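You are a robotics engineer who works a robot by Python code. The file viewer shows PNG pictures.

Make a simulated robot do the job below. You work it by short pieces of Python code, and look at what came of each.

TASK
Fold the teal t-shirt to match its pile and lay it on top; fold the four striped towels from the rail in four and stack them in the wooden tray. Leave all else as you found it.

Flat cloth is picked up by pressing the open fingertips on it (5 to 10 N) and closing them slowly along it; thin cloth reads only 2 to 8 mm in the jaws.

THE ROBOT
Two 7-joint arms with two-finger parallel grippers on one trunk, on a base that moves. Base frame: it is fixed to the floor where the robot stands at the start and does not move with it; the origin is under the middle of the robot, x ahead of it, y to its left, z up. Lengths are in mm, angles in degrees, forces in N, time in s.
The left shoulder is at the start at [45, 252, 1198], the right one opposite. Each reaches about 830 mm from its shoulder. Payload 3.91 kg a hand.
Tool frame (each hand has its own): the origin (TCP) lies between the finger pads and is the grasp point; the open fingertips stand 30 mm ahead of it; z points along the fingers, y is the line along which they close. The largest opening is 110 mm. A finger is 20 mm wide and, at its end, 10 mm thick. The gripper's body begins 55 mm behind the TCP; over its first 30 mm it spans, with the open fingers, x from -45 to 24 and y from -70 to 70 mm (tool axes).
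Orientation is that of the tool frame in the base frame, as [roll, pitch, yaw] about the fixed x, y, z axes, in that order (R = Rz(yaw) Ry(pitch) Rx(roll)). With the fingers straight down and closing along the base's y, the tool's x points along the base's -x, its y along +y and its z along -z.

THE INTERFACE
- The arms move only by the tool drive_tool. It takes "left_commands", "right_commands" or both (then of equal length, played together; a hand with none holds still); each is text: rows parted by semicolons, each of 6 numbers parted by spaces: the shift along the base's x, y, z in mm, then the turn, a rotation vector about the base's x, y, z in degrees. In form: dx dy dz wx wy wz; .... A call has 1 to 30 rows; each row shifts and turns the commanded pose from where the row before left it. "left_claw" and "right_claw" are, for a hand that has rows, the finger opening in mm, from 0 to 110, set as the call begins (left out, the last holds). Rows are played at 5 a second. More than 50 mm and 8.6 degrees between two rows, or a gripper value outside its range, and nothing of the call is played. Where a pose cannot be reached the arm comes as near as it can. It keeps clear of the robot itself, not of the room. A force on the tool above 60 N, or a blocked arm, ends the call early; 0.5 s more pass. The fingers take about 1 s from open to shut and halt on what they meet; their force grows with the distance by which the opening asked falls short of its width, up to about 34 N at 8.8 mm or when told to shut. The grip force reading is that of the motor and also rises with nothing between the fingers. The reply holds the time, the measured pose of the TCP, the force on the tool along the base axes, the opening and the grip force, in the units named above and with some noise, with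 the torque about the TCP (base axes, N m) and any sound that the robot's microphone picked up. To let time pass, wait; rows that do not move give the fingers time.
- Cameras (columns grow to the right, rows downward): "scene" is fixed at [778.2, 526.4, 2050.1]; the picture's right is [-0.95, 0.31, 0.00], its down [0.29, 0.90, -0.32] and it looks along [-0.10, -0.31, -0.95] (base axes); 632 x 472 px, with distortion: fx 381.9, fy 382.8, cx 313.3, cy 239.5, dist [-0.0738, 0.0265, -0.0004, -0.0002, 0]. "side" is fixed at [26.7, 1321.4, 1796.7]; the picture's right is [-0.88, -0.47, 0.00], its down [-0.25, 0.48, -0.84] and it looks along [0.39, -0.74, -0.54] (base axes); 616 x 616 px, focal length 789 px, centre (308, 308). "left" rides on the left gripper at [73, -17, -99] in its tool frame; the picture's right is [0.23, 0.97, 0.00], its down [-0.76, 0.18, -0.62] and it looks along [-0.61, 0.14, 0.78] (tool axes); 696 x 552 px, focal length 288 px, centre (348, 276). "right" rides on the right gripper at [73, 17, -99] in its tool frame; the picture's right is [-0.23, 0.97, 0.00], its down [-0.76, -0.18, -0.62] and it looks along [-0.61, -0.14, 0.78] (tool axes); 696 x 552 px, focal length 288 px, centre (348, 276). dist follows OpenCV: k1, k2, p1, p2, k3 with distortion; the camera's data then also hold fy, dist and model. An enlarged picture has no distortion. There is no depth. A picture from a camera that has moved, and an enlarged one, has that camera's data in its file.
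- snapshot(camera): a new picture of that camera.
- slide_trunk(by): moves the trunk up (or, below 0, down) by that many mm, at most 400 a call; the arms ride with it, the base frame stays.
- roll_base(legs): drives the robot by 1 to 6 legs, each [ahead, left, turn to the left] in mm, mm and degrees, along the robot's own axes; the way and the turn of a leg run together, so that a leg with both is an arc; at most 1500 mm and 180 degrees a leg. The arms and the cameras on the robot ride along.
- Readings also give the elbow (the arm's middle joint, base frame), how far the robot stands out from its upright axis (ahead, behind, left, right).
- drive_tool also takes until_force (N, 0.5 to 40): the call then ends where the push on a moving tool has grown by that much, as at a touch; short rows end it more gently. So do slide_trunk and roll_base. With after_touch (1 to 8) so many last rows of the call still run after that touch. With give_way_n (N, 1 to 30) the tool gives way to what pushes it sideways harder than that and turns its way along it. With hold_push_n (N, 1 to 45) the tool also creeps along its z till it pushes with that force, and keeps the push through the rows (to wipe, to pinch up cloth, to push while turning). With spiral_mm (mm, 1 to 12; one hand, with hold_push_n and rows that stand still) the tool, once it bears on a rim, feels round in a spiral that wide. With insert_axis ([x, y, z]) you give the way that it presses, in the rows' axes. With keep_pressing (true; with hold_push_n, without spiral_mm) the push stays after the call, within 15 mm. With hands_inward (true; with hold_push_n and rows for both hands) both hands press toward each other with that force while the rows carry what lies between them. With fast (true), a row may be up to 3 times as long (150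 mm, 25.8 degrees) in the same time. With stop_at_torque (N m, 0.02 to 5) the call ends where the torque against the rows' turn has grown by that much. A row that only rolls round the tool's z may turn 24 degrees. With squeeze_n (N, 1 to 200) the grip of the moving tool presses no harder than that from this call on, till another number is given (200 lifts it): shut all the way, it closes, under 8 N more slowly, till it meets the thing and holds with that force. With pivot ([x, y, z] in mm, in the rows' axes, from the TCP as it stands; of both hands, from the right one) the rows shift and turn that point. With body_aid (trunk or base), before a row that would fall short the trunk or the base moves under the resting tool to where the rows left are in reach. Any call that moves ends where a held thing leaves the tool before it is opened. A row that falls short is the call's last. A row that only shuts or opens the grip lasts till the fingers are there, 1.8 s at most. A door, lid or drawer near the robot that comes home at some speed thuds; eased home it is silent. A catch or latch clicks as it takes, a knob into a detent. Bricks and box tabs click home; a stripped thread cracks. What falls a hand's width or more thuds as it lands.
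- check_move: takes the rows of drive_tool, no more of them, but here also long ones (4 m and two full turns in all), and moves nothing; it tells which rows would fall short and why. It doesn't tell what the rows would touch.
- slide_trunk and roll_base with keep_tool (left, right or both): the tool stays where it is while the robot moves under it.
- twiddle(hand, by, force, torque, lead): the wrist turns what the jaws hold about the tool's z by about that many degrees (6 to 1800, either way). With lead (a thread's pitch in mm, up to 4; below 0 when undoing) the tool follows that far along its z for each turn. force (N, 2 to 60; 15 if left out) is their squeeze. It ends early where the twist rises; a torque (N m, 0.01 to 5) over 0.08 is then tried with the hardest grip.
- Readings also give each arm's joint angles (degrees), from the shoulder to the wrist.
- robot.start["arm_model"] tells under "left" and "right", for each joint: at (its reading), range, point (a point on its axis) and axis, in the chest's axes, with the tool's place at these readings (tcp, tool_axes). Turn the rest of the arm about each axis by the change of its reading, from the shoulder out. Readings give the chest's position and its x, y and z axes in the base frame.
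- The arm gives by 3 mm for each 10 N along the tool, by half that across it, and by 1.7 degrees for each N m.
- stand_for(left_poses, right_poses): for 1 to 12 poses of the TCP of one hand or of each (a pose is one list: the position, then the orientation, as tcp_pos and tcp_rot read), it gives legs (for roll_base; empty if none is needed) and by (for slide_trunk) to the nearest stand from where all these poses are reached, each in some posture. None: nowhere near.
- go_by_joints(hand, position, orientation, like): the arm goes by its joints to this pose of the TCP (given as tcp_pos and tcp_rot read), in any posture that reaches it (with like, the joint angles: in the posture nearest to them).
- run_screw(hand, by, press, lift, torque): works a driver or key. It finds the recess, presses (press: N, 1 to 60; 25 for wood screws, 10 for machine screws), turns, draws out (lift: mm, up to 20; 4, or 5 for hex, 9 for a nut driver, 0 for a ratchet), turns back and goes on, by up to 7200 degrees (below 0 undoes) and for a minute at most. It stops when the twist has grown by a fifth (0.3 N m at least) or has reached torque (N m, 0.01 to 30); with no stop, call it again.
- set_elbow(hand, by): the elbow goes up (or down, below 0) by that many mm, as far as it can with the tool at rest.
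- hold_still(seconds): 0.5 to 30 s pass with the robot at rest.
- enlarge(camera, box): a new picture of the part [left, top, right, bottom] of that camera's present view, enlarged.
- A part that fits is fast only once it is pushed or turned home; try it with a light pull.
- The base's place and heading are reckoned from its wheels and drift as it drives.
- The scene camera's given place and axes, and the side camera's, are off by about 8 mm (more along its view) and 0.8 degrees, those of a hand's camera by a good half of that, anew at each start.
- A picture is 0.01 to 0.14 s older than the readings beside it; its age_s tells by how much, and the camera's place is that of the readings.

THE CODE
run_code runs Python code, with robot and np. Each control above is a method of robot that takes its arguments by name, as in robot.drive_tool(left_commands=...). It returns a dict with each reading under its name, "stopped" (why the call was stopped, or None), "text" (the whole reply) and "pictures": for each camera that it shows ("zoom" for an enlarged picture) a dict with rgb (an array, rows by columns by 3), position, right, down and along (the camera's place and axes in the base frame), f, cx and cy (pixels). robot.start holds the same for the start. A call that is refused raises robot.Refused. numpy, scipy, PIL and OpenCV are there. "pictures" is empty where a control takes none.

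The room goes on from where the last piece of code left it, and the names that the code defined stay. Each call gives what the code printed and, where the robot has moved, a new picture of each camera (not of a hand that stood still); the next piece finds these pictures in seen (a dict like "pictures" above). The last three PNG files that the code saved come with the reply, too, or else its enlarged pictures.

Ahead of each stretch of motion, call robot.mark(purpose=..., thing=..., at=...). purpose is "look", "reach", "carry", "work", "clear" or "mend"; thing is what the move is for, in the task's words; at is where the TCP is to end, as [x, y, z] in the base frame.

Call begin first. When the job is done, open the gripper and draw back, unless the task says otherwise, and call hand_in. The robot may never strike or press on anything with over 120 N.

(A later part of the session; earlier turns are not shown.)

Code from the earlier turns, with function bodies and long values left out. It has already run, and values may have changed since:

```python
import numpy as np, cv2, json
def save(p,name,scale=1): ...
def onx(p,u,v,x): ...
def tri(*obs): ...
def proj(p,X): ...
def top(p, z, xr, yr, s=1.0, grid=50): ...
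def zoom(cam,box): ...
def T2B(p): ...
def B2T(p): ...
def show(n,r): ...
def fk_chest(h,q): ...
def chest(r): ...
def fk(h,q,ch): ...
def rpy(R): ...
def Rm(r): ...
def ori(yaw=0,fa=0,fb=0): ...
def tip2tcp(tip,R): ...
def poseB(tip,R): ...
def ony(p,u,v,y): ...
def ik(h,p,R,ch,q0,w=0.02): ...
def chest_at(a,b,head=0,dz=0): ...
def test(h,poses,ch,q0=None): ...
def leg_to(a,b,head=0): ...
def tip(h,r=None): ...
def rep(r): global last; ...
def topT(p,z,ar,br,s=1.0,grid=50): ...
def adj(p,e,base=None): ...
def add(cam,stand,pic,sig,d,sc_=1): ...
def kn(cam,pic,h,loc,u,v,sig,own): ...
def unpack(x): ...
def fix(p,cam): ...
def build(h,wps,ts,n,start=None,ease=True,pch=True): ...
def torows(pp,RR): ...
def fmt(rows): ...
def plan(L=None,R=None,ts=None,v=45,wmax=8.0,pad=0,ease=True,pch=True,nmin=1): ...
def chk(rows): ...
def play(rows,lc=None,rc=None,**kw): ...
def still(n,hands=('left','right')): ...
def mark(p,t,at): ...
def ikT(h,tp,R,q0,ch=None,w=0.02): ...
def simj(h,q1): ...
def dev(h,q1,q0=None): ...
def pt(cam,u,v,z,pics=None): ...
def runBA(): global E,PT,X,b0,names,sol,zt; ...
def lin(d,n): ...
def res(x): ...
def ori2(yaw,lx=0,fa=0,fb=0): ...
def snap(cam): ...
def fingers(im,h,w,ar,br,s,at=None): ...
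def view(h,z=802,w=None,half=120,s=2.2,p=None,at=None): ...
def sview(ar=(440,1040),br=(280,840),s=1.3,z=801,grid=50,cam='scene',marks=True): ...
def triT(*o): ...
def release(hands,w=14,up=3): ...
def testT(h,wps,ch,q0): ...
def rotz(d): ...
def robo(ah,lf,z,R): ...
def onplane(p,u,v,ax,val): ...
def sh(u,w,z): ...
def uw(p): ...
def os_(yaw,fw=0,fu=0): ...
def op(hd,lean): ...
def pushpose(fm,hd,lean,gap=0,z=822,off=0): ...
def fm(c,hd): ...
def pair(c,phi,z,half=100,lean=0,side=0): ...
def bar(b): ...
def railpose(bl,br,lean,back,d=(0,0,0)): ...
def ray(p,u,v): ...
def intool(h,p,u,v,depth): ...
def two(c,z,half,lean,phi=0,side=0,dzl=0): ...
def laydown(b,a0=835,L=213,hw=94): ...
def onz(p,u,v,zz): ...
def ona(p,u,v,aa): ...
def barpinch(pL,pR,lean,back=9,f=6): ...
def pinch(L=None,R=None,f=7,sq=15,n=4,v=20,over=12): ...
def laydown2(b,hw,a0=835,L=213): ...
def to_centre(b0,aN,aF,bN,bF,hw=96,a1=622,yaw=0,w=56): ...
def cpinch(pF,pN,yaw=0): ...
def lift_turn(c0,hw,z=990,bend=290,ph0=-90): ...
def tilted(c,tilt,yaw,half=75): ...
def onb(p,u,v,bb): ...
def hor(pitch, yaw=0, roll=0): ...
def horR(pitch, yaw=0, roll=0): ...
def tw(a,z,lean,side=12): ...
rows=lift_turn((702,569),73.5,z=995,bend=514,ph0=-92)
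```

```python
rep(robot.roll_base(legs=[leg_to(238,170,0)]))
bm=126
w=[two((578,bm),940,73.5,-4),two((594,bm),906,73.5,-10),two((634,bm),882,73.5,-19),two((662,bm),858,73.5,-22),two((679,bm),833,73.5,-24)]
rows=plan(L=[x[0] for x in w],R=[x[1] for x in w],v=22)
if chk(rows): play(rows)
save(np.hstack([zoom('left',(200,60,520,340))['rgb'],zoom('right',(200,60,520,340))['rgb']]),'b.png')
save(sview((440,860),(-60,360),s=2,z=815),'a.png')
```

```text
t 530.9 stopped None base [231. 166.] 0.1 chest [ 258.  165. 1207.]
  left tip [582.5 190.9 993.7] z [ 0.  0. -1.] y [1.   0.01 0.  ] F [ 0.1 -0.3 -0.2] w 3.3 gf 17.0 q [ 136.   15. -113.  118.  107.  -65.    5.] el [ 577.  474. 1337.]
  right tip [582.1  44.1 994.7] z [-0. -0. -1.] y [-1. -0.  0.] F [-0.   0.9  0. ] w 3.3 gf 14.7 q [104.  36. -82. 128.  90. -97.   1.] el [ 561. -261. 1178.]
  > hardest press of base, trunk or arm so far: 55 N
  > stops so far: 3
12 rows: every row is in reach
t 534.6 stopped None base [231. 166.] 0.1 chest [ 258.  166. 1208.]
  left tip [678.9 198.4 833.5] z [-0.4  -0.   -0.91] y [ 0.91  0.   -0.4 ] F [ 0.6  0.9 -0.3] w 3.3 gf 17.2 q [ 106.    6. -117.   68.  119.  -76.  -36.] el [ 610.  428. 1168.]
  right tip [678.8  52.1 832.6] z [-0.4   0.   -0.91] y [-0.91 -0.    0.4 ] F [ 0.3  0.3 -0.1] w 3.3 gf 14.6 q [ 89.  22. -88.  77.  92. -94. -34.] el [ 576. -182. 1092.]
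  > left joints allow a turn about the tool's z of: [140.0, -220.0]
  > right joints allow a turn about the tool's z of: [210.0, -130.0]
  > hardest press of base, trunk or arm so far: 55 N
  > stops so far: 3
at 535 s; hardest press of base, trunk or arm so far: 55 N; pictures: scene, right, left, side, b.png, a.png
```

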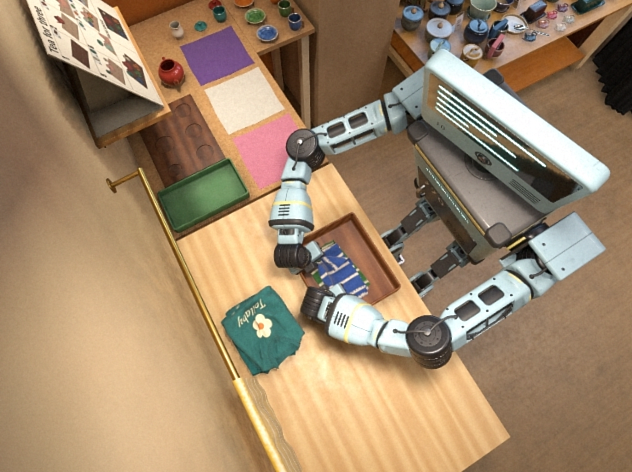

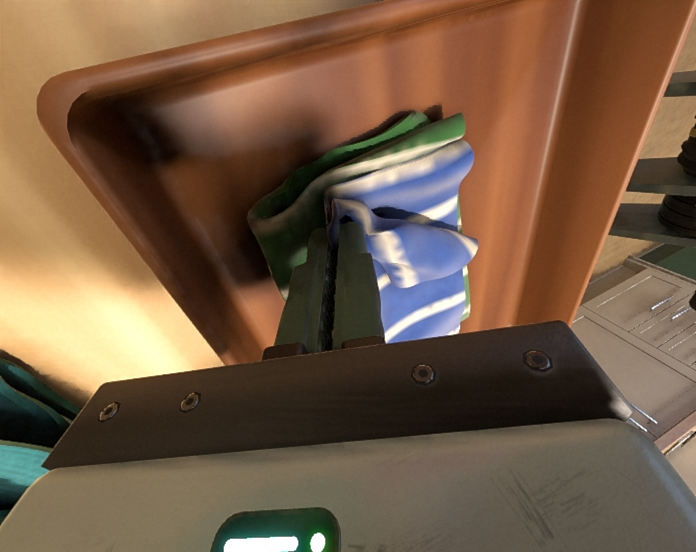

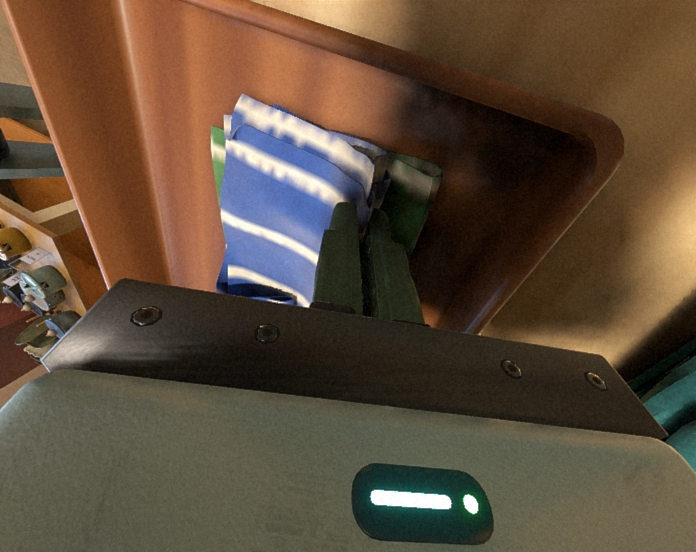

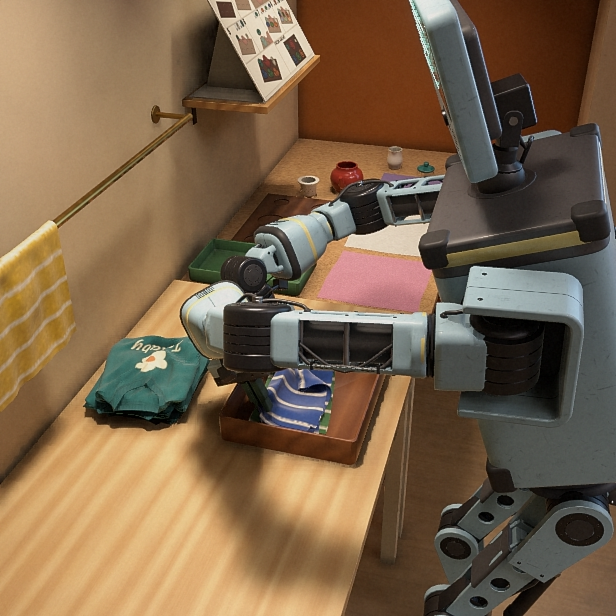

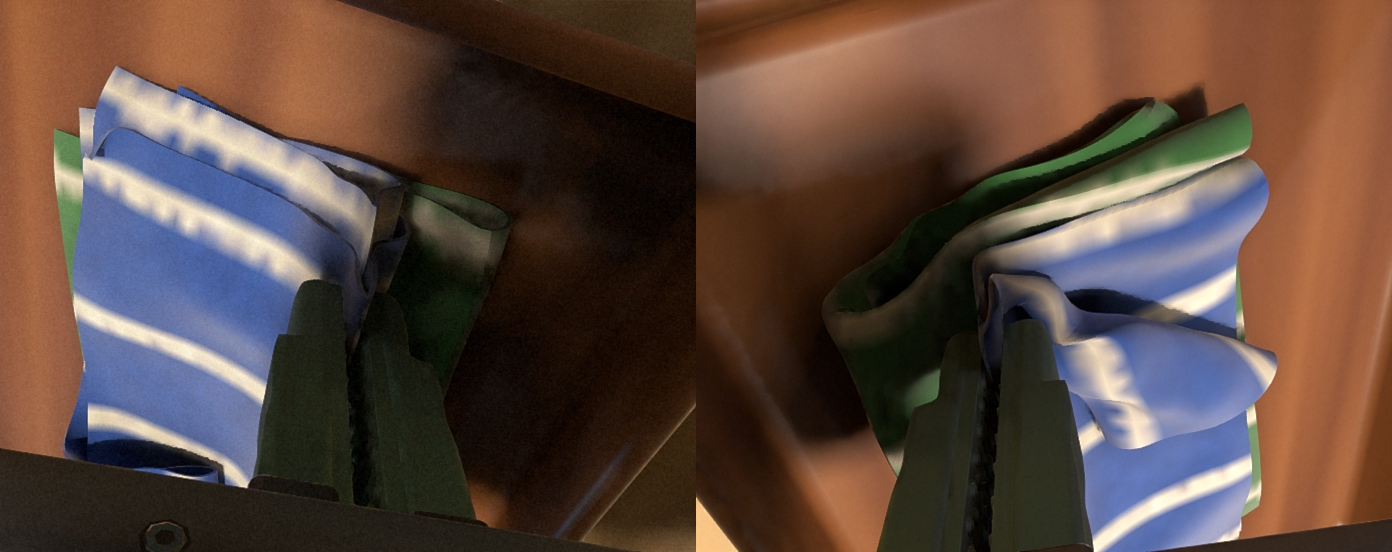

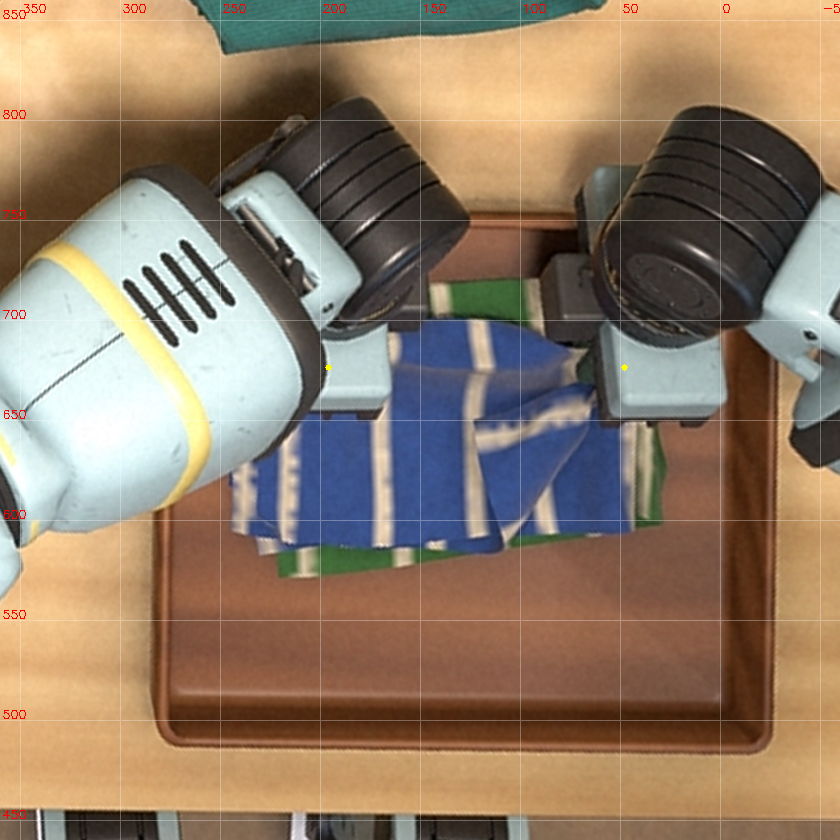

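```python
mark('clear','striped towel',(705,126,900))
play({h:np.vstack([lin([0,0,2],1),np.zeros((1,6))]) for h in('left','right')},26,26)
w=[two((697,bm),857,73.5,-22),two((706,bm),897,76,-12)]
Lw=[x[0] for x in w]+[((725,290,985),ori(-90,5))];Rw=[x[1] for x in w]+[((700,70,915),ori(90,-4))]
rows=plan(L=Lw,R=Rw,v=32)
if chk(rows): play(rows)
save(np.hstack([snap('left')['rgb'],zoom('right',(260,60,600,340))['rgb']]),'b.png')
save(sview((520,780),(0,260),s=3,z=822,grid=20),'a.png')
save(zoom('side',(230,340,370,450)),'c.png')
```

```text
t 535.1 stopped None base [231. 166.] 0.1 chest [ 258.  166. 1208.]
  left tip [679.2 198.5 835.5] z [-0.4  -0.   -0.91] y [ 0.91  0.   -0.4 ] F [ 0.6  0.8 -0.4] w 26.4 gf 0.1 q [ 106.    6. -117.   69.  119.  -76.  -36.] el [ 609.  428. 1169.]
  right tip [678.6  52.  834.8] z [-0.4   0.   -0.91] y [-0.91 -0.    0.4 ] F [0.3 0.4 0. ] w 26.4 gf 0.1 q [ 89.  22. -88.  78.  93. -94. -34.] el [ 577. -184. 1093.]
  > left joints allow a turn about the tool's z of: [140.0, -220.0]
  > right joints allow a turn about the tool's z of: [210.0, -130.0]
  > hardest press of base, trunk or arm so far: 55 N
  > stops so far: 3
8 rows: every row is in reach
t 537.7 stopped None base [231. 166.] 0.1 chest [ 258.  166. 1207.]
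  left tip [725.1 290.9 985. ] z [ 0.08  0.   -1.  ] y [1.   0.   0.08] F [-0.  -0.2 -0.1] w 26.4 gf 0.0 q [ 132.   27. -119.  102.  103.  -67.  -21.] el [ 567.  545. 1308.]
  right tip [700.4  70.4 914.7] z [-0.07 -0.   -1.  ] y [-1.   -0.    0.07] F [0.1 0.5 0.3] w 26.4 gf 0.1 q [ 99.  26. -87.  96.  84. -91. -20.] el [ 583. -207. 1143.]
  > left joints allow a turn about the tool's z of: [150.0, -200.0]
  > right joints allow a turn about the tool's z of: [190.0, -150.0]
  > hardest press of base, trunk or arm so far: 55 N
  > stops so far: 3
at 538 s; hardest press of base, trunk or arm so far: 55 N; pictures: scene, right, left, side, b.png, a.png, c.png
```

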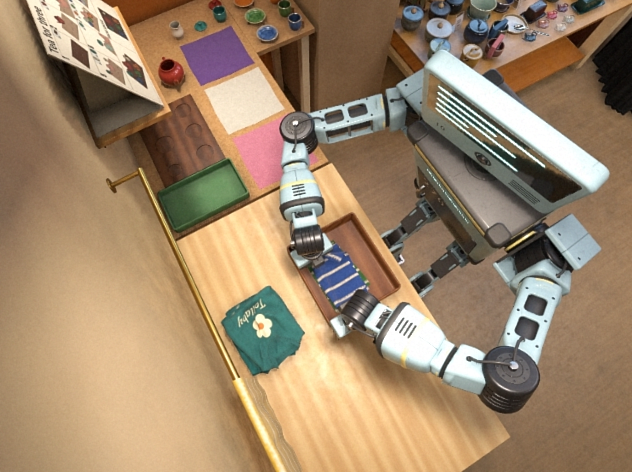

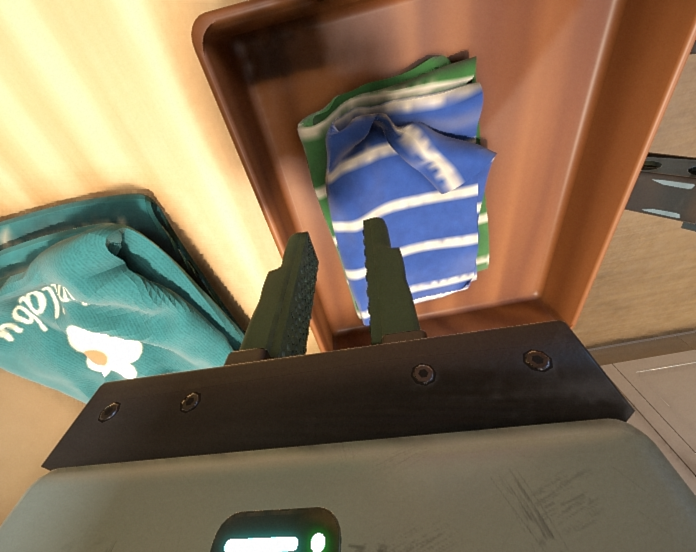

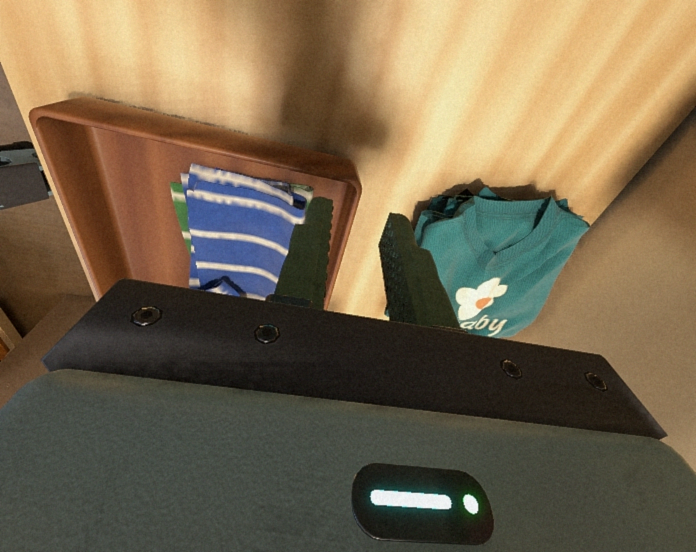

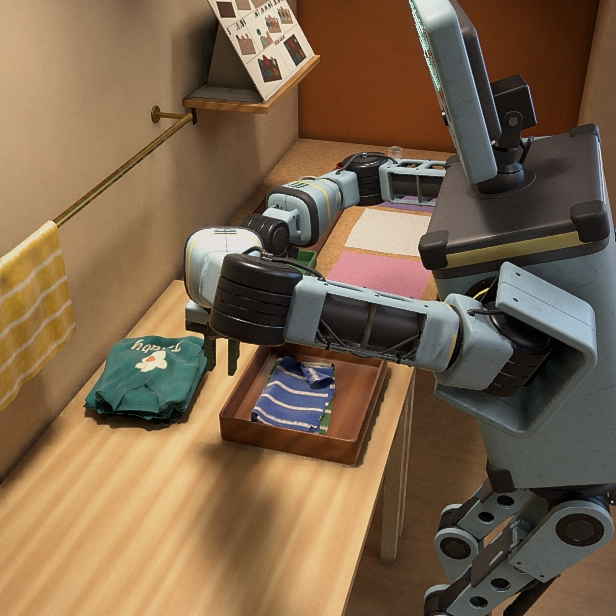

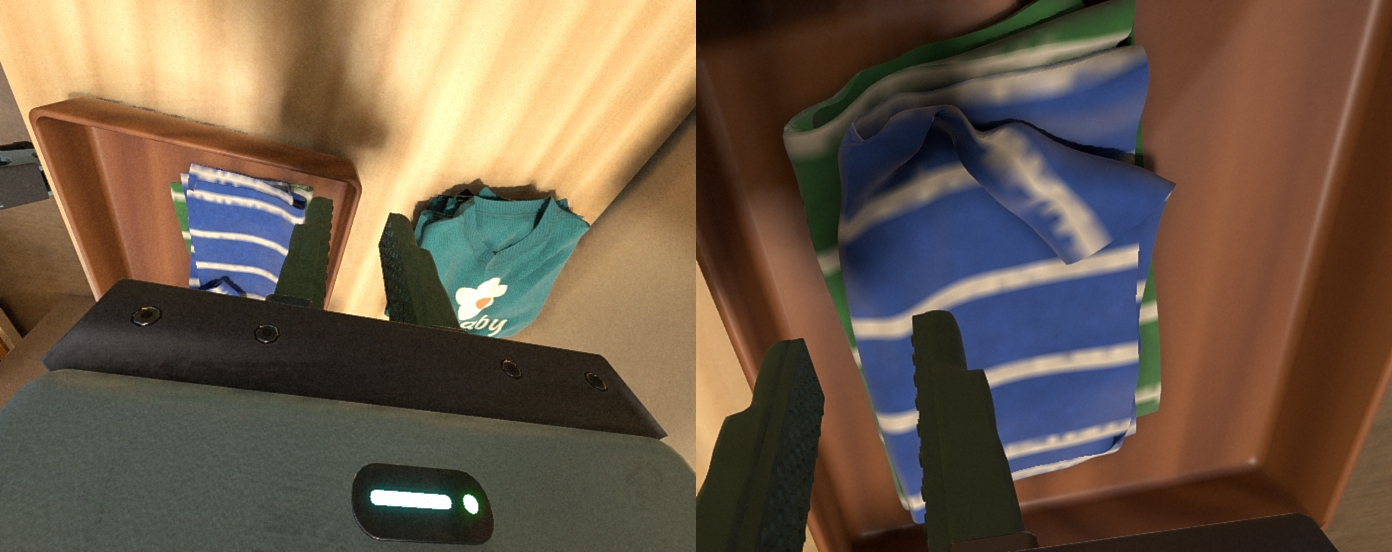

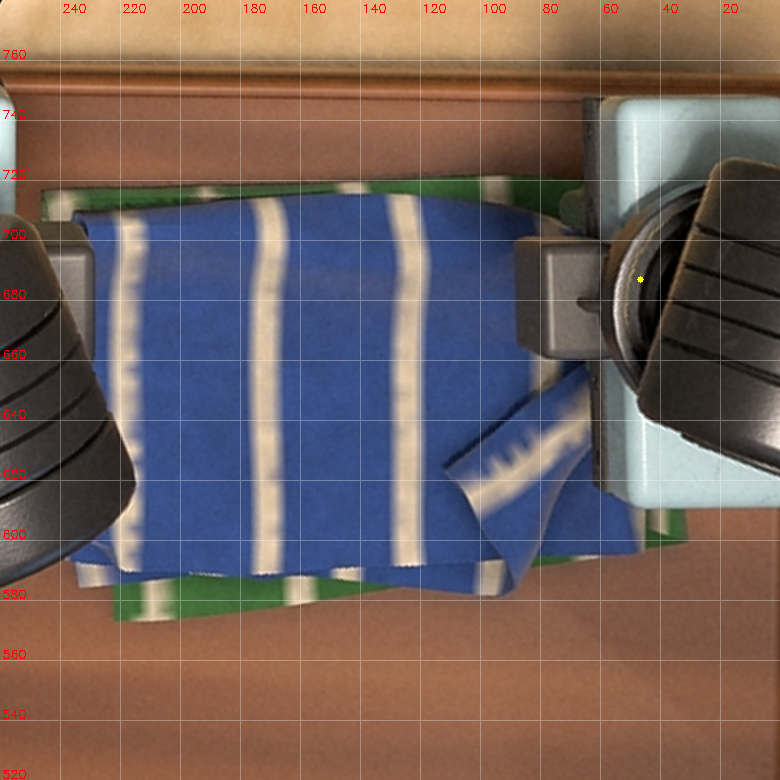

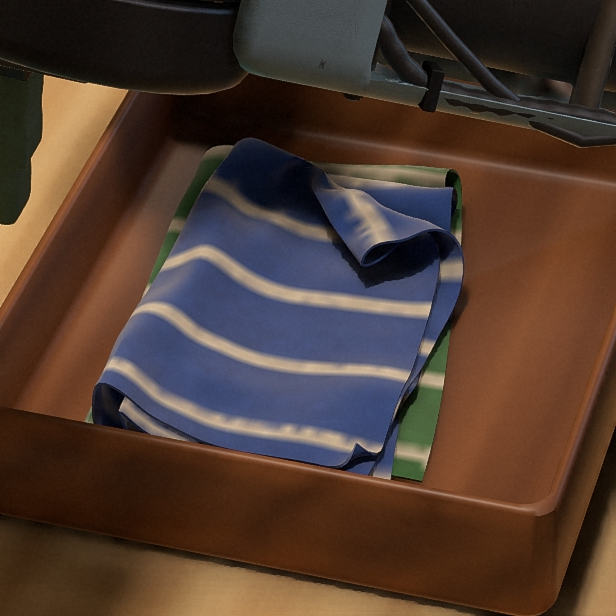

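```python
zr=fix(zoom('right',(260,60,600,340)),'right');zs=fix(zoom('side',(230,340,370,450)),'side');zc=fix(zoom('scene',(305,235,385,315)),'scene');save(zc,'a.png')
print('tip',triT((zr,372,263),(zs,362,263)))
print('tip2',triT((zr,412,243),(zs,395,243)))
print('crease end',triT((zr,478,184),(zs,457,238)))
print('stripe1 end top layer',triT((zr,440,255),(zs,428,311)))
print('stripe2 end',triT((zr,440,352),(zs,411,374)))
print('bottom half corner',triT((zr,447,48),(zs,452,189)))
print('green corner',triT((zr,463,410),(zs,421,478)))
print(zr['rgb'].shape)
```

```text
tip (array([623. , 102.5, 823.2]), [3.2, 3.2])
tip2 (array([610.1,  94.4, 831.4]), [3.0, 3.0])
crease end (array([585. ,  79.3, 828.3]), [3.0, 3.0])
stripe1 end top layer (array([589.9, 112.3, 810.5]), [3.1, 3.1])
stripe2 end (array([587.1, 160. , 812.6]), [1.5, 1.5])
bottom half corner (array([597.1,  35. , 822. ]), [4.3, 4.3])
green corner (array([568.4, 210.1, 800.2]), [2.7, 2.7])
(552, 696, 3)
at 538 s; hardest press of base, trunk or arm so far: 55 N; pictures: a.png
```

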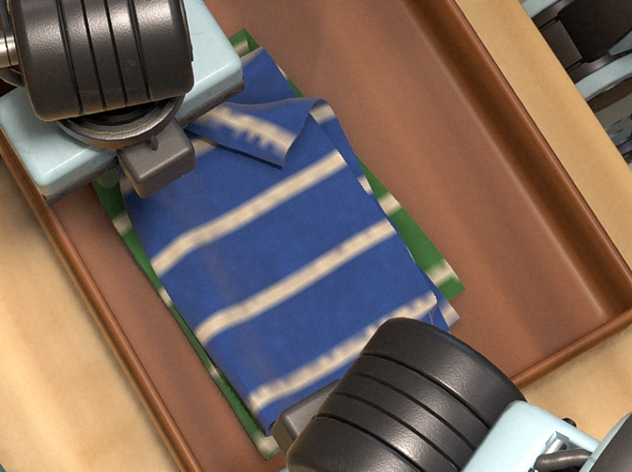

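```python
print(onz(zr,372,263,829),onz(zr,478,184,834),onz(zr,447,48,828))
mark('mend','striped towel',(596,26,836))
Rv=ori(80,0)
rows=plan(R=[((655,120,880),Rv),((630,130,835),Rv),((627,126,823),Rv)],v=26)
if chk(rows): play(rows,rc=3)
rows=plan(R=[((618,98,824),Rv),((606,62,830),Rv),((597,26,836),Rv),((600,20,850),Rv),((640,40,915),Rv)],v=14)
if chk(rows): play(rows)
save(sview((520,780),(0,260),s=3,z=822,grid=20),'a.png')
save(zoom('side',(230,340,370,450)),'c.png')
```

```text
[622.  99. 829.] [585.  76. 834.] [596.  32. 828.]
7 rows: every row is in reach
t 539.7 stopped None base [231. 166.] 0.1 chest [ 258.  166. 1207.]
  left tip [725.2 290.8 985. ] z [ 0.08  0.   -1.  ] y [1.   0.   0.08] F [ 0.1 -0.2 -0.3] w 26.4 gf 0.1 q [ 132.   27. -119.  102.  103.  -67.  -21.] el [ 567.  545. 1308.]
  right tip [626.7 126.1 822.5] z [-0.  0. -1.] y [-0.98  0.18  0.  ] F [0.2 0.6 0.1] w 4.6 gf 0.0 q [ 89.  21. -95. 105.  69. -83.   6.] el [ 578. -176. 1087.]
  > right joints allow a turn about the tool's z of: [190.0, -180.0]
  > hardest press of base, trunk or arm so far: 55 N
  > stops so far: 3
17 rows: every row is in reach
t 543.6 stopped None base [231. 166.] 0.1 chest [ 258.  166. 1207.]
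  left tip [725.1 290.7 984.9] z [ 0.08  0.   -1.  ] y [1.   0.   0.08] F [-0.2 -0.2  0. ] w 26.4 gf 0.1 q [ 132.   27. -119.  102.  103.  -67.  -21.] el [ 567.  545. 1308.]
  right tip [639.3  40.4 915.5] z [ 0. -0. -1.] y [-0.98  0.18 -0.  ] F [-0.1  0.6  0.1] w 2.9 gf 0.1 q [ 98.  36. -89. 116.  79. -89.   0.] el [ 558. -257. 1145.]
  > right joints allow a turn about the tool's z of: [170.0, -170.0]
  > hardest press of base, trunk or arm so far: 55 N
  > stops so far: 3
at 544 s; hardest press of base, trunk or arm so far: 55 N; pictures: scene, right, side, a.png, c.png
```

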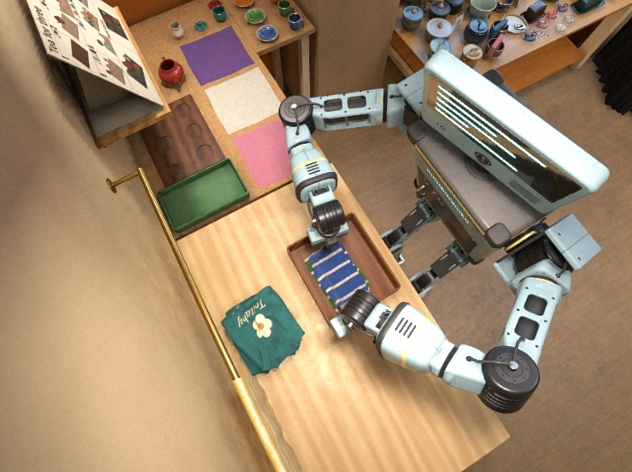

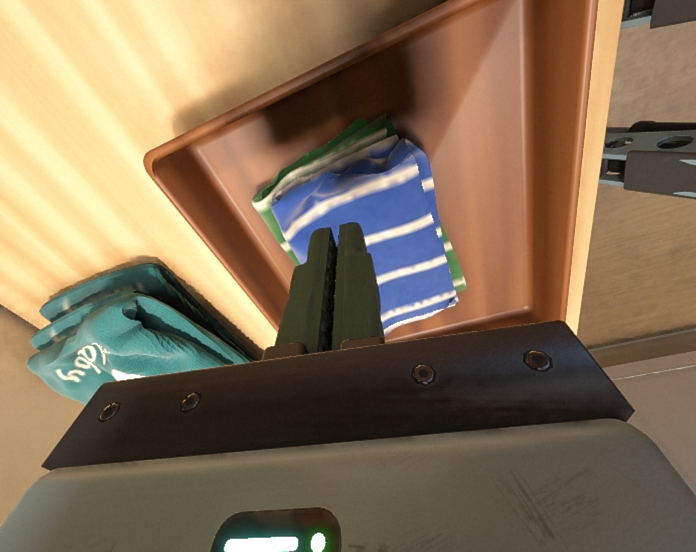

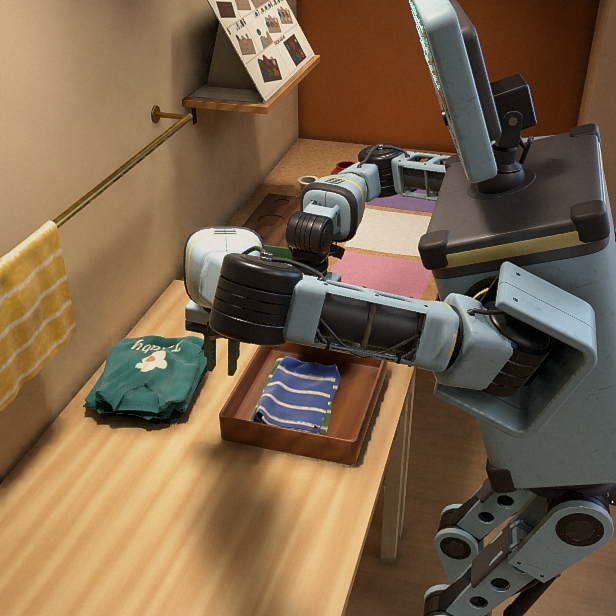

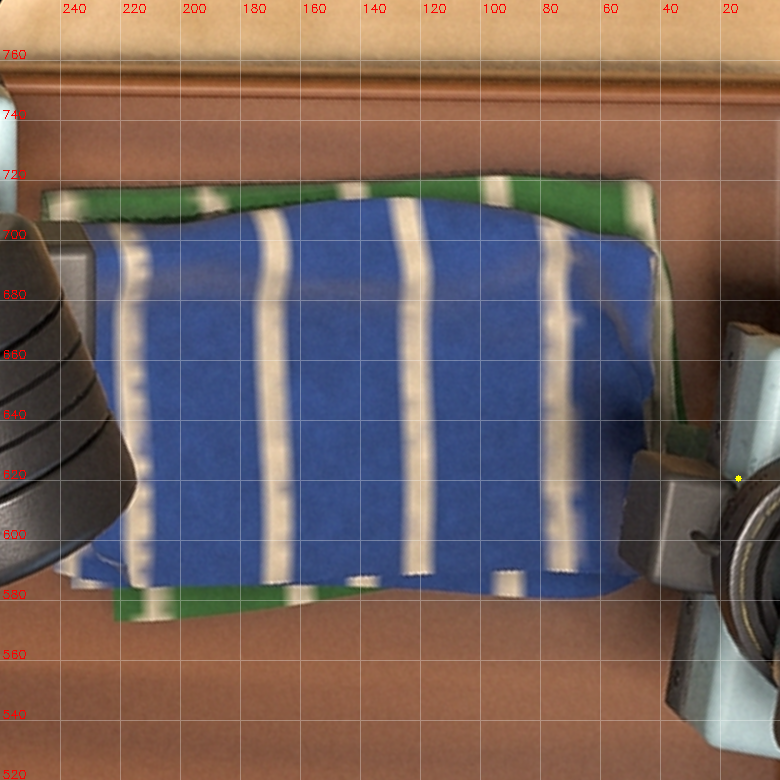

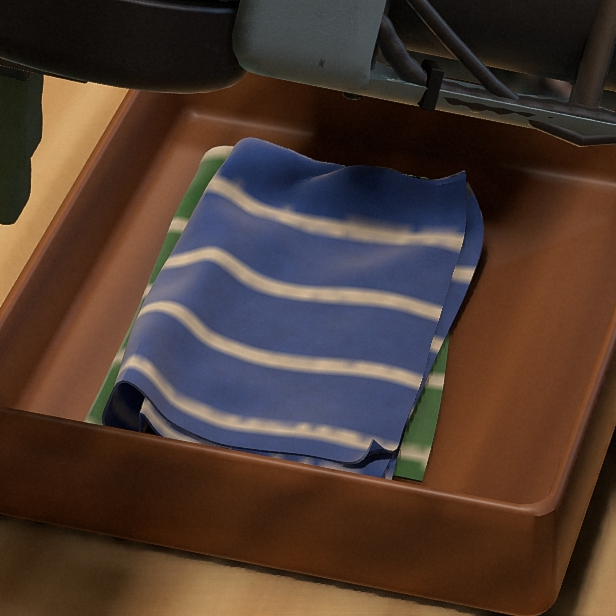

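```python
L,R=railpose(508,316,48,45)
mark('reach','striped towel',(L[0]+R[0])/2)
w=[two((730,172),1030,98,10)]
rows=plan(L=[x[0] for x in w],R=[x[1] for x in w],v=40)
if chk(rows): play(rows,16,16)
rep(robot.roll_base(legs=[leg_to(268,412,0)]))
w=[two((815,412),1170,96,32),two((900,412),1258,96,45),(L,R)]
rows=plan(L=[x[0] for x in w],R=[x[1] for x in w],v=45)
if chk(rows): play(rows,16,16)
zl=fix(zoom('left',(140,20,500,340)),'left');zr=fix(zoom('right',(230,20,590,340)),'right')
save(zl,'a.png');save(zr,'b.png')
```

```text
5 rows: every row is in reach
t 545.2 stopped None base [231. 166.] 0.1 chest [ 258.  166. 1207.]
  left tip [ 729.6  269.4 1030.4] z [ 0.18 -0.   -0.98] y [ 0.98 -0.    0.18] F [ 0.1 -0.4  0.3] w 16.3 gf 0.0 q [ 138.   25. -117.  104.  102.  -68.  -18.] el [ 559.  535. 1336.]
  right tip [ 730.4   73.8 1030.4] z [ 0.17 -0.   -0.98] y [-0.98 -0.   -0.17] F [0.7 0.5 0.3] w 15.8 gf 0.1 q [111.  27. -84. 102.  83. -94. -16.] el [ 586. -213. 1212.]
  > left joints allow a turn about the tool's z of: [150.0, -200.0]
  > right joints allow a turn about the tool's z of: [190.0, -150.0]
  > hardest press of base, trunk or arm so far: 55 N
  > stops so far: 3
t 548.0 stopped None base [267. 416.] 0.0 chest [ 296.  414. 1208.]
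  left tip [ 767.6  518.2 1030.3] z [ 0.18 -0.   -0.98] y [ 0.98 -0.    0.18] F [ 0.1 -0.5 -0.2] w 16.3 gf 0.1 q [ 137.   25. -117.  104.  102.  -68.  -18.] el [ 598.  784. 1336.]
  right tip [ 769.2  322.5 1029.8] z [ 0.17 -0.   -0.98] y [-0.98 -0.   -0.17] F [0.1 0.5 0.3] w 15.8 gf 0.1 q [111.  27. -84. 102.  83. -94. -16.] el [ 624.   36. 1211.]
  > hardest press of base, trunk or arm so far: 55 N
  > stops so far: 3
10 rows: every row is in reach
t 550.5 stopped None base [267. 417.] 0.0 chest [ 296.  414. 1208.]
  left tip [ 980.3  509.2 1254.9] z [ 0.74 -0.01 -0.67] y [0.67 0.   0.74] F [ 0.2 -1.4  0.2] w 16.3 gf 0.1 q [ 144.   14. -113.   69.   87.  -61.  -32.] el [ 593.  722. 1378.]
  right tip [ 976.7  317.1 1253.3] z [ 0.74 -0.   -0.67] y [-0.67 -0.   -0.74] F [ 0.5  0.7 -0.3] w 15.8 gf 0.0 q [126.  17. -80.  70.  61. -80. -37.] el [ 628.   94. 1298.]
  > left joints allow a turn about the tool's z of: [140.0, -200.0]
  > right joints allow a turn about the tool's z of: [250.0, -140.0]
  > hardest press of base, trunk or arm so far: 55 N
  > stops so far: 3
at 550 s; hardest press of base, trunk or arm so far: 55 N; pictures: scene, right, left, side, a.png, b.png
```

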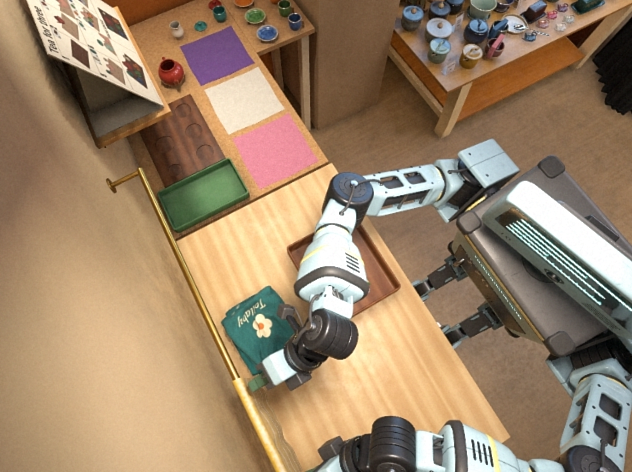

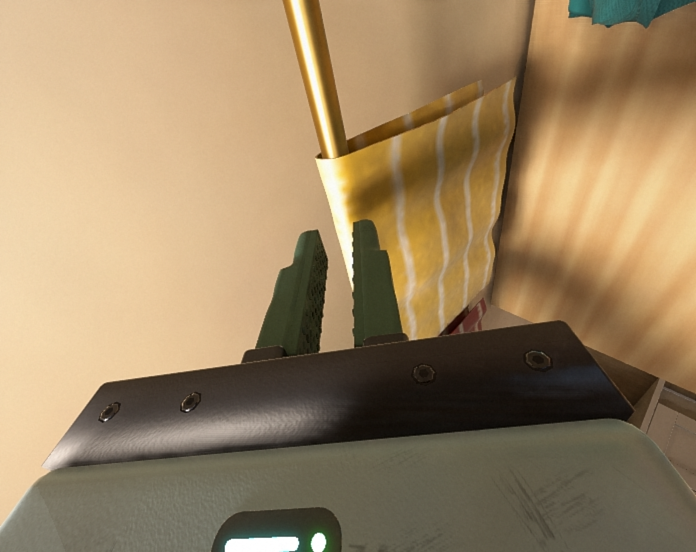

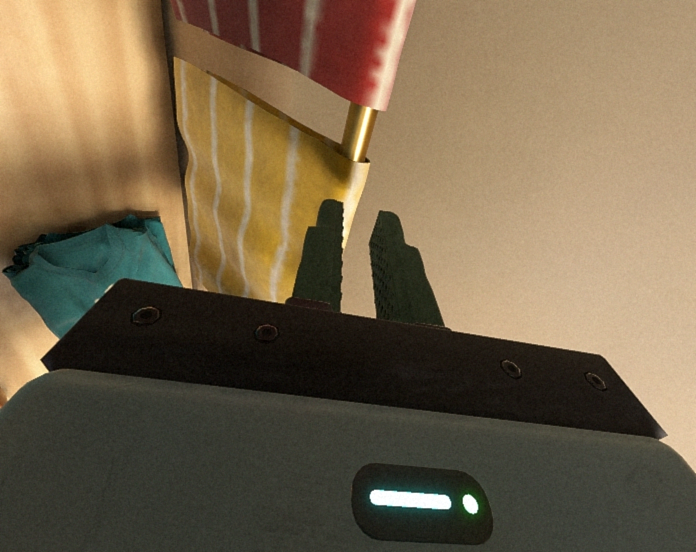

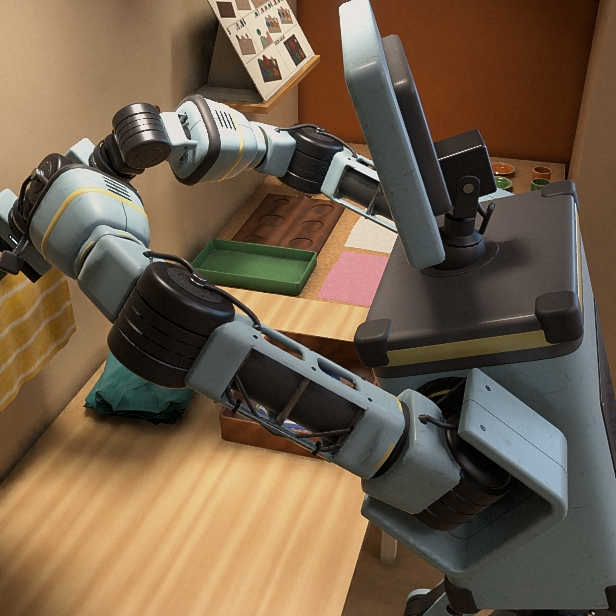

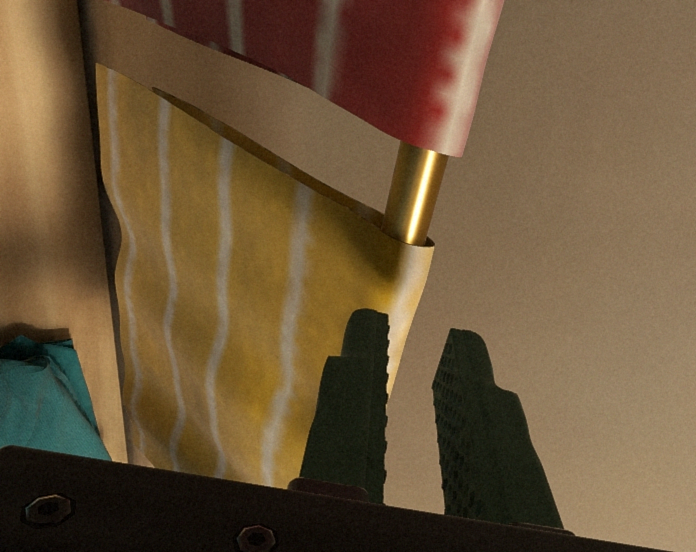

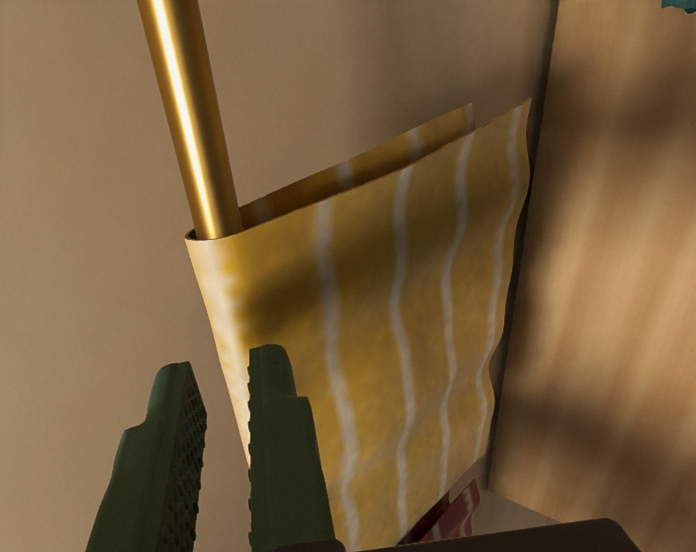

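```python
d=45
a1=intool('left',zl,383,228,d);a2=intool('left',zl,426,240,d);print('L bar',a1,a2)
b1=intool('right',zr,198,236,d);b2=intool('right',zr,243,228,d);print('R bar',b1,b2)
eL=intool('left',zl,405,243,38);eR=intool('right',zr,220,238,38);print('edges',eL,eR)
print('red edge',intool('left',zl,424,149,38))
print('R hems front',onb(zr,531,98,eR[0][1]),'back',onb(zr,472,103,eR[0][1]))
print('L hems front',onb(zl,97,63,eL[0][1]),'back',onb(zl,152,89,eL[0][1]))
print('R hems by a: front',ona(zr,531,98,1000),'back',ona(zr,472,103,1020))
```

```text
L bar (array([1004.2,  528.2, 1214. ]), array([ 19.3, -14.4,  45. ])) (array([1014.2,  527.5, 1225.1]), array([18.5,  0.5, 45. ]))
R bar (array([1012.9,  287. , 1226.3]), array([30. , -4.1, 45. ])) (array([1002.9,  287.9, 1215.2]), array([29.2, 10.8, 45. ]))
edges (array([1004.2,  527.2, 1224.4]), array([18.2, -6.7, 38. ])) (array([1002.6,  287.4, 1225.4]), array([29.6,  3.5, 38. ]))
red edge (array([1004. ,  554.4, 1224. ]), array([45.4, -7.1, 38. ]))
R hems front [ 987.  287. 1054.] back [1017.  287. 1048.]
L hems front [1031.  527.  948.] back [1032.  527. 1010.]
R hems by a: front [1000.  292. 1024.] back [1020.  288. 1043.]
at 550 s; hardest press of base, trunk or arm so far: 55 N; pictures: none, as the robot has not moved
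```

```python
barpinch((1009.2,503,1219.9),(1008.2,311.5,1221),48,back=8)
zl=fix(zoom('left',(200,40,520,340)),'left');zr=fix(zoom('right',(170,40,490,340)),'right')
save(np.hstack([zl['rgb'],zr['rgb']]),'a.png')
```

```text
4 rows: every row is in reach
t 552.3 stopped None base [267. 417.] 0.0 chest [ 296.  414. 1208.]
  left tip [1002.7  502.4 1224.3] z [ 0.74  0.01 -0.67] y [ 0.67 -0.    0.74] F [ 0.3 -1.   0.5] w 16.3 gf 0.1 q [ 140.   11. -113.   64.   85.  -59.  -32.] el [ 608.  704. 1358.]
  right tip [1001.9  311.1 1226.7] z [ 0.74 -0.   -0.67] y [-0.67 -0.   -0.74] F [ 0.6  0.6 -0.3] w 15.8 gf 0.0 q [123.  16. -81.  65.  60. -76. -39.] el [ 633.  100. 1282.]
  > left joints allow a turn about the tool's z of: [140.0, -200.0]
  > right joints allow a turn about the tool's z of: [250.0, -130.0]
  > hardest press of base, trunk or arm so far: 55 N
  > stops so far: 3
t 553.5 stopped None base [267. 417.] 0.0 chest [ 295.  414. 1208.]
  left tip [1008.1  502.4 1220.3] z [ 0.74  0.01 -0.67] y [ 0.67 -0.    0.74] F [-0.6 -1.   2.7] w 16.5 gf 0.6 q [ 138.   11. -113.   62.   84.  -58.  -33.] el [ 611.  700. 1352.]
  right tip [1007.9  311.4 1221.7] z [ 0.74 -0.   -0.67] y [-0.67 -0.   -0.74] F [-2.6  0.2  2.8] w 16.1 gf 0.8 q [122.  15. -81.  64.  59. -74. -40.] el [ 635.  105. 1278.]
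  > left joints allow a turn about the tool's z of: [130.0, -210.0]
  > right joints allow a turn about the tool's z of: [250.0, -130.0]
  > hardest press of base, trunk or arm so far: 55 N
  > stops so far: 3
t 555.1 stopped None base [267. 417.] 0.0 chest [ 294.  414. 1208.]
  left tip [1005.2  501.7 1222.7] z [ 0.75  0.   -0.67] y [ 0.67 -0.    0.75] F [-4.6 -1.9  5.9] w 2.0 gf 14.2 q [ 139.   11. -113.   62.   84.  -58.  -33.] el [ 611.  702. 1353.]
  right tip [1004.9  312.1 1223.6] z [ 0.74  0.01 -0.67] y [-0.67 -0.   -0.74] F [-4.5  0.8  3.1] w 2.2 gf 14.4 q [122.  15. -81.  64.  60. -75. -40.] el [ 635.  103. 1278.]
  > left joints allow a turn about the tool's z of: [130.0, -210.0]
  > right joints allow a turn about the tool's z of: [250.0, -130.0]
  > hardest press of base, trunk or arm so far: 55 N
  > stops so far: 3
at 555 s; hardest press of base, trunk or arm so far: 55 N; pictures: scene, right, left, side, a.png
```

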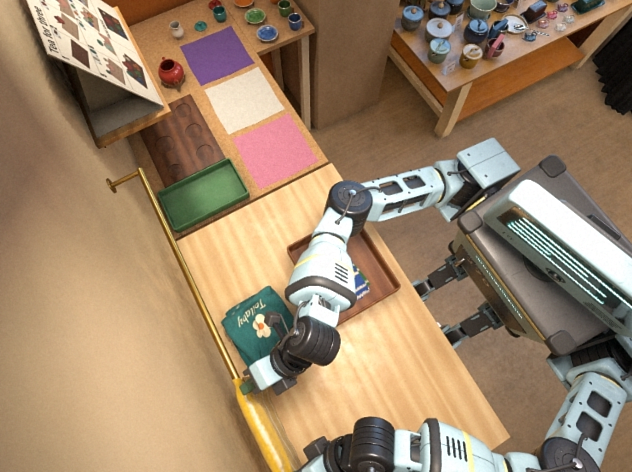

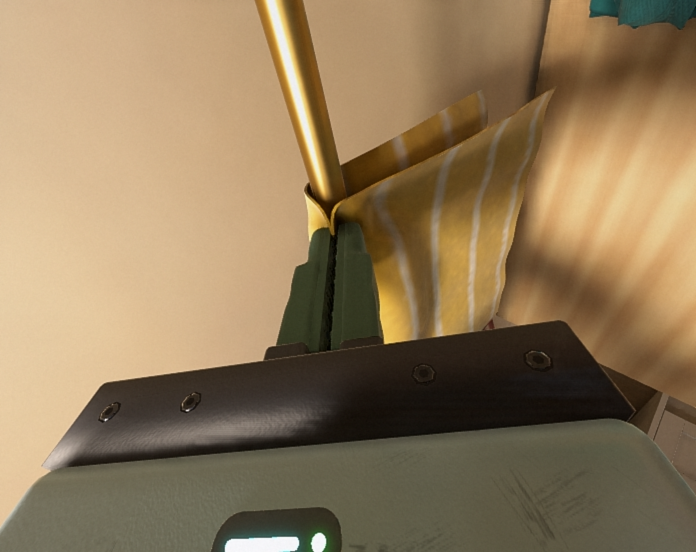

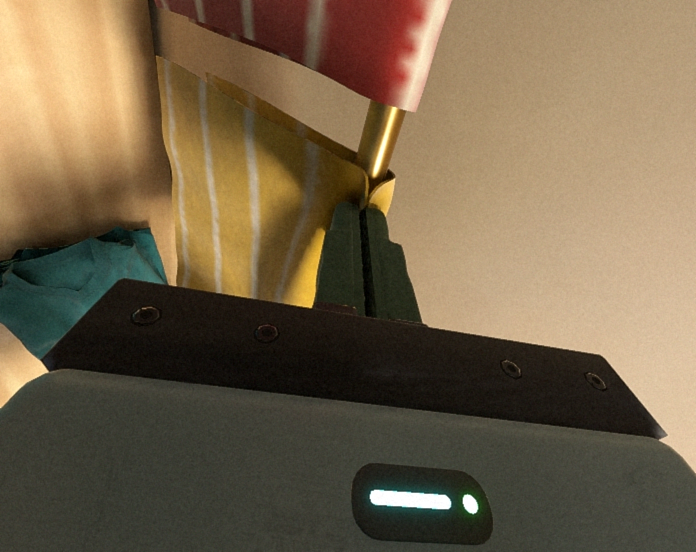

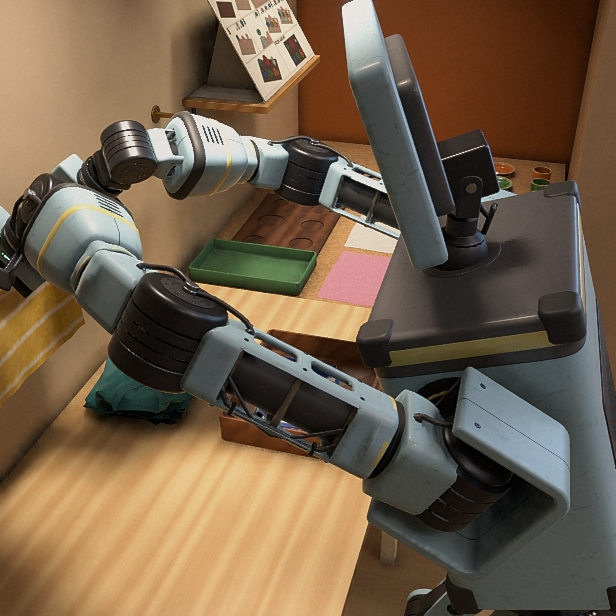

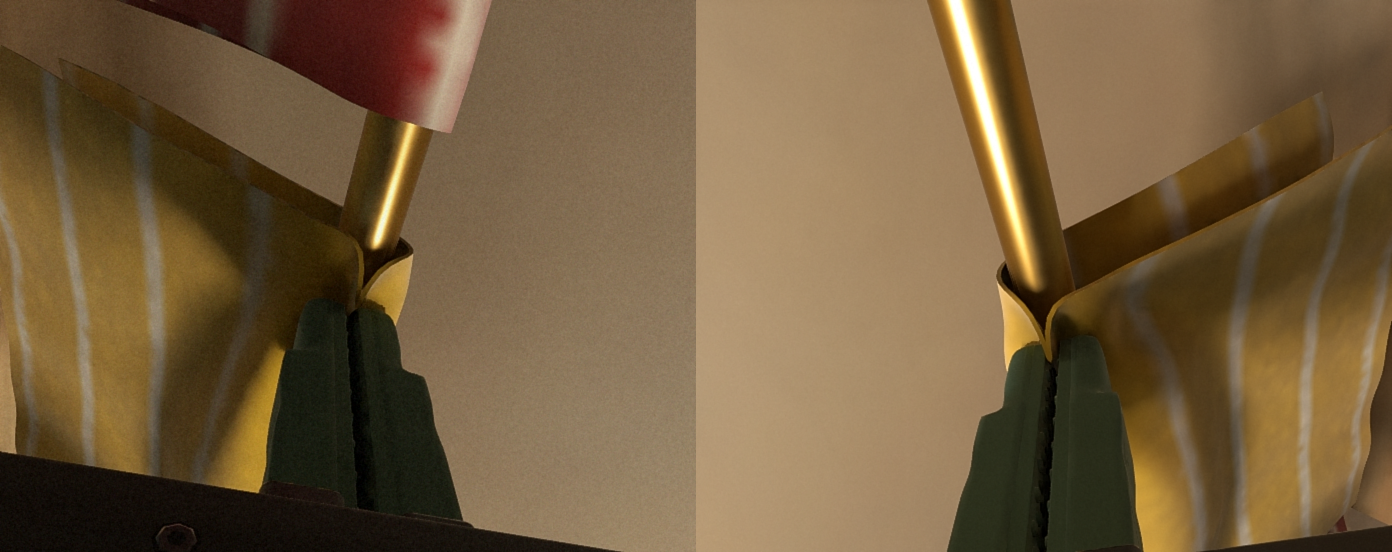

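```python
b=407;hw=95.5;bl=460
mark('carry','striped towel',(632,bl,811))
w=[two((988,b),1248,hw,48),two((928,b),1325,hw,50),two((858,b+8),1385,hw,52),two((825,b+28),1320,hw,42),two((850,bl-5),1170,hw,29),two((855,bl),1065,hw,22)]
rows=plan(L=[x[0] for x in w],R=[x[1] for x in w],v=34)
if chk(rows):
    r=play(rows)
    save(np.hstack([snap('left')['rgb'],snap('right')['rgb']]),'c.png')
    if not r['stopped'] and min(r['left_grip_width'],r['right_grip_width'])>1:
        rows=laydown2(bl,hw,a0=845)
        if chk(rows): play(rows)
save(sview((540,940),(260,660),s=2,z=802),'a.png')
save(np.hstack([view('left',half=230,s=1.5),view('right',half=230,s=1.5)]),'b.png')
```

```text
19 rows: every row is in reach
t 559.8 stopped None base [267. 417.] 0.0 chest [ 297.  414. 1207.]
  left tip [ 858.   556.3 1061.7] z [ 0.37 -0.   -0.93] y [ 0.93 -0.    0.37] F [ 0.2 -2.2  0.1] w 1.8 gf 13.8 q [ 129.   30. -106.   95.   86.  -74.  -25.] el [ 603.  810. 1293.]
  right tip [ 859.2  363.4 1061. ] z [ 0.38 -0.   -0.93] y [-0.93 -0.   -0.38] F [0.3 2.2 0.4] w 2.0 gf 14.4 q [112.  18. -83.  87.  71. -90. -22.] el [ 641.   90. 1219.]
  > left joints allow a turn about the tool's z of: [140.0, -200.0]
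  > right joints allow a turn about the tool's z of: [210.0, -150.0]
  > hardest press of base, trunk or arm so far: 55 N
  > stops so far: 3
12 rows: every row is in reach
t 563.0 stopped None base [267. 417.] 0.0 chest [ 296.  414. 1208.]
  left tip [632.4 555.1 811.1] z [ 0.54 -0.   -0.84] y [0.84 0.   0.54] F [ 0.2 -1.8  0.2] w 1.8 gf 13.8 q [  99.   31. -128.  134.   21.  -83.   32.] el [ 604.  819. 1130.]
  right tip [631.9 364.8 811.5] z [ 0.54 -0.   -0.84] y [-0.84 -0.   -0.54] F [0.5 1.3 0.1] w 2.0 gf 14.0 q [  84.   20. -110.  125.   24.  -95.   22.] el [ 603.   76. 1055.]
  > left joints allow a turn about the tool's z of: [220.0, -240.0]
  > right joints allow a turn about the tool's z of: [220.0, -240.0]
  > hardest press of base, trunk or arm so far: 55 N
  > stops so far: 3
at 563 s; hardest press of base, trunk or arm so far: 55 N; pictures: scene, right, left, side, c.png, a.png, b.png
```

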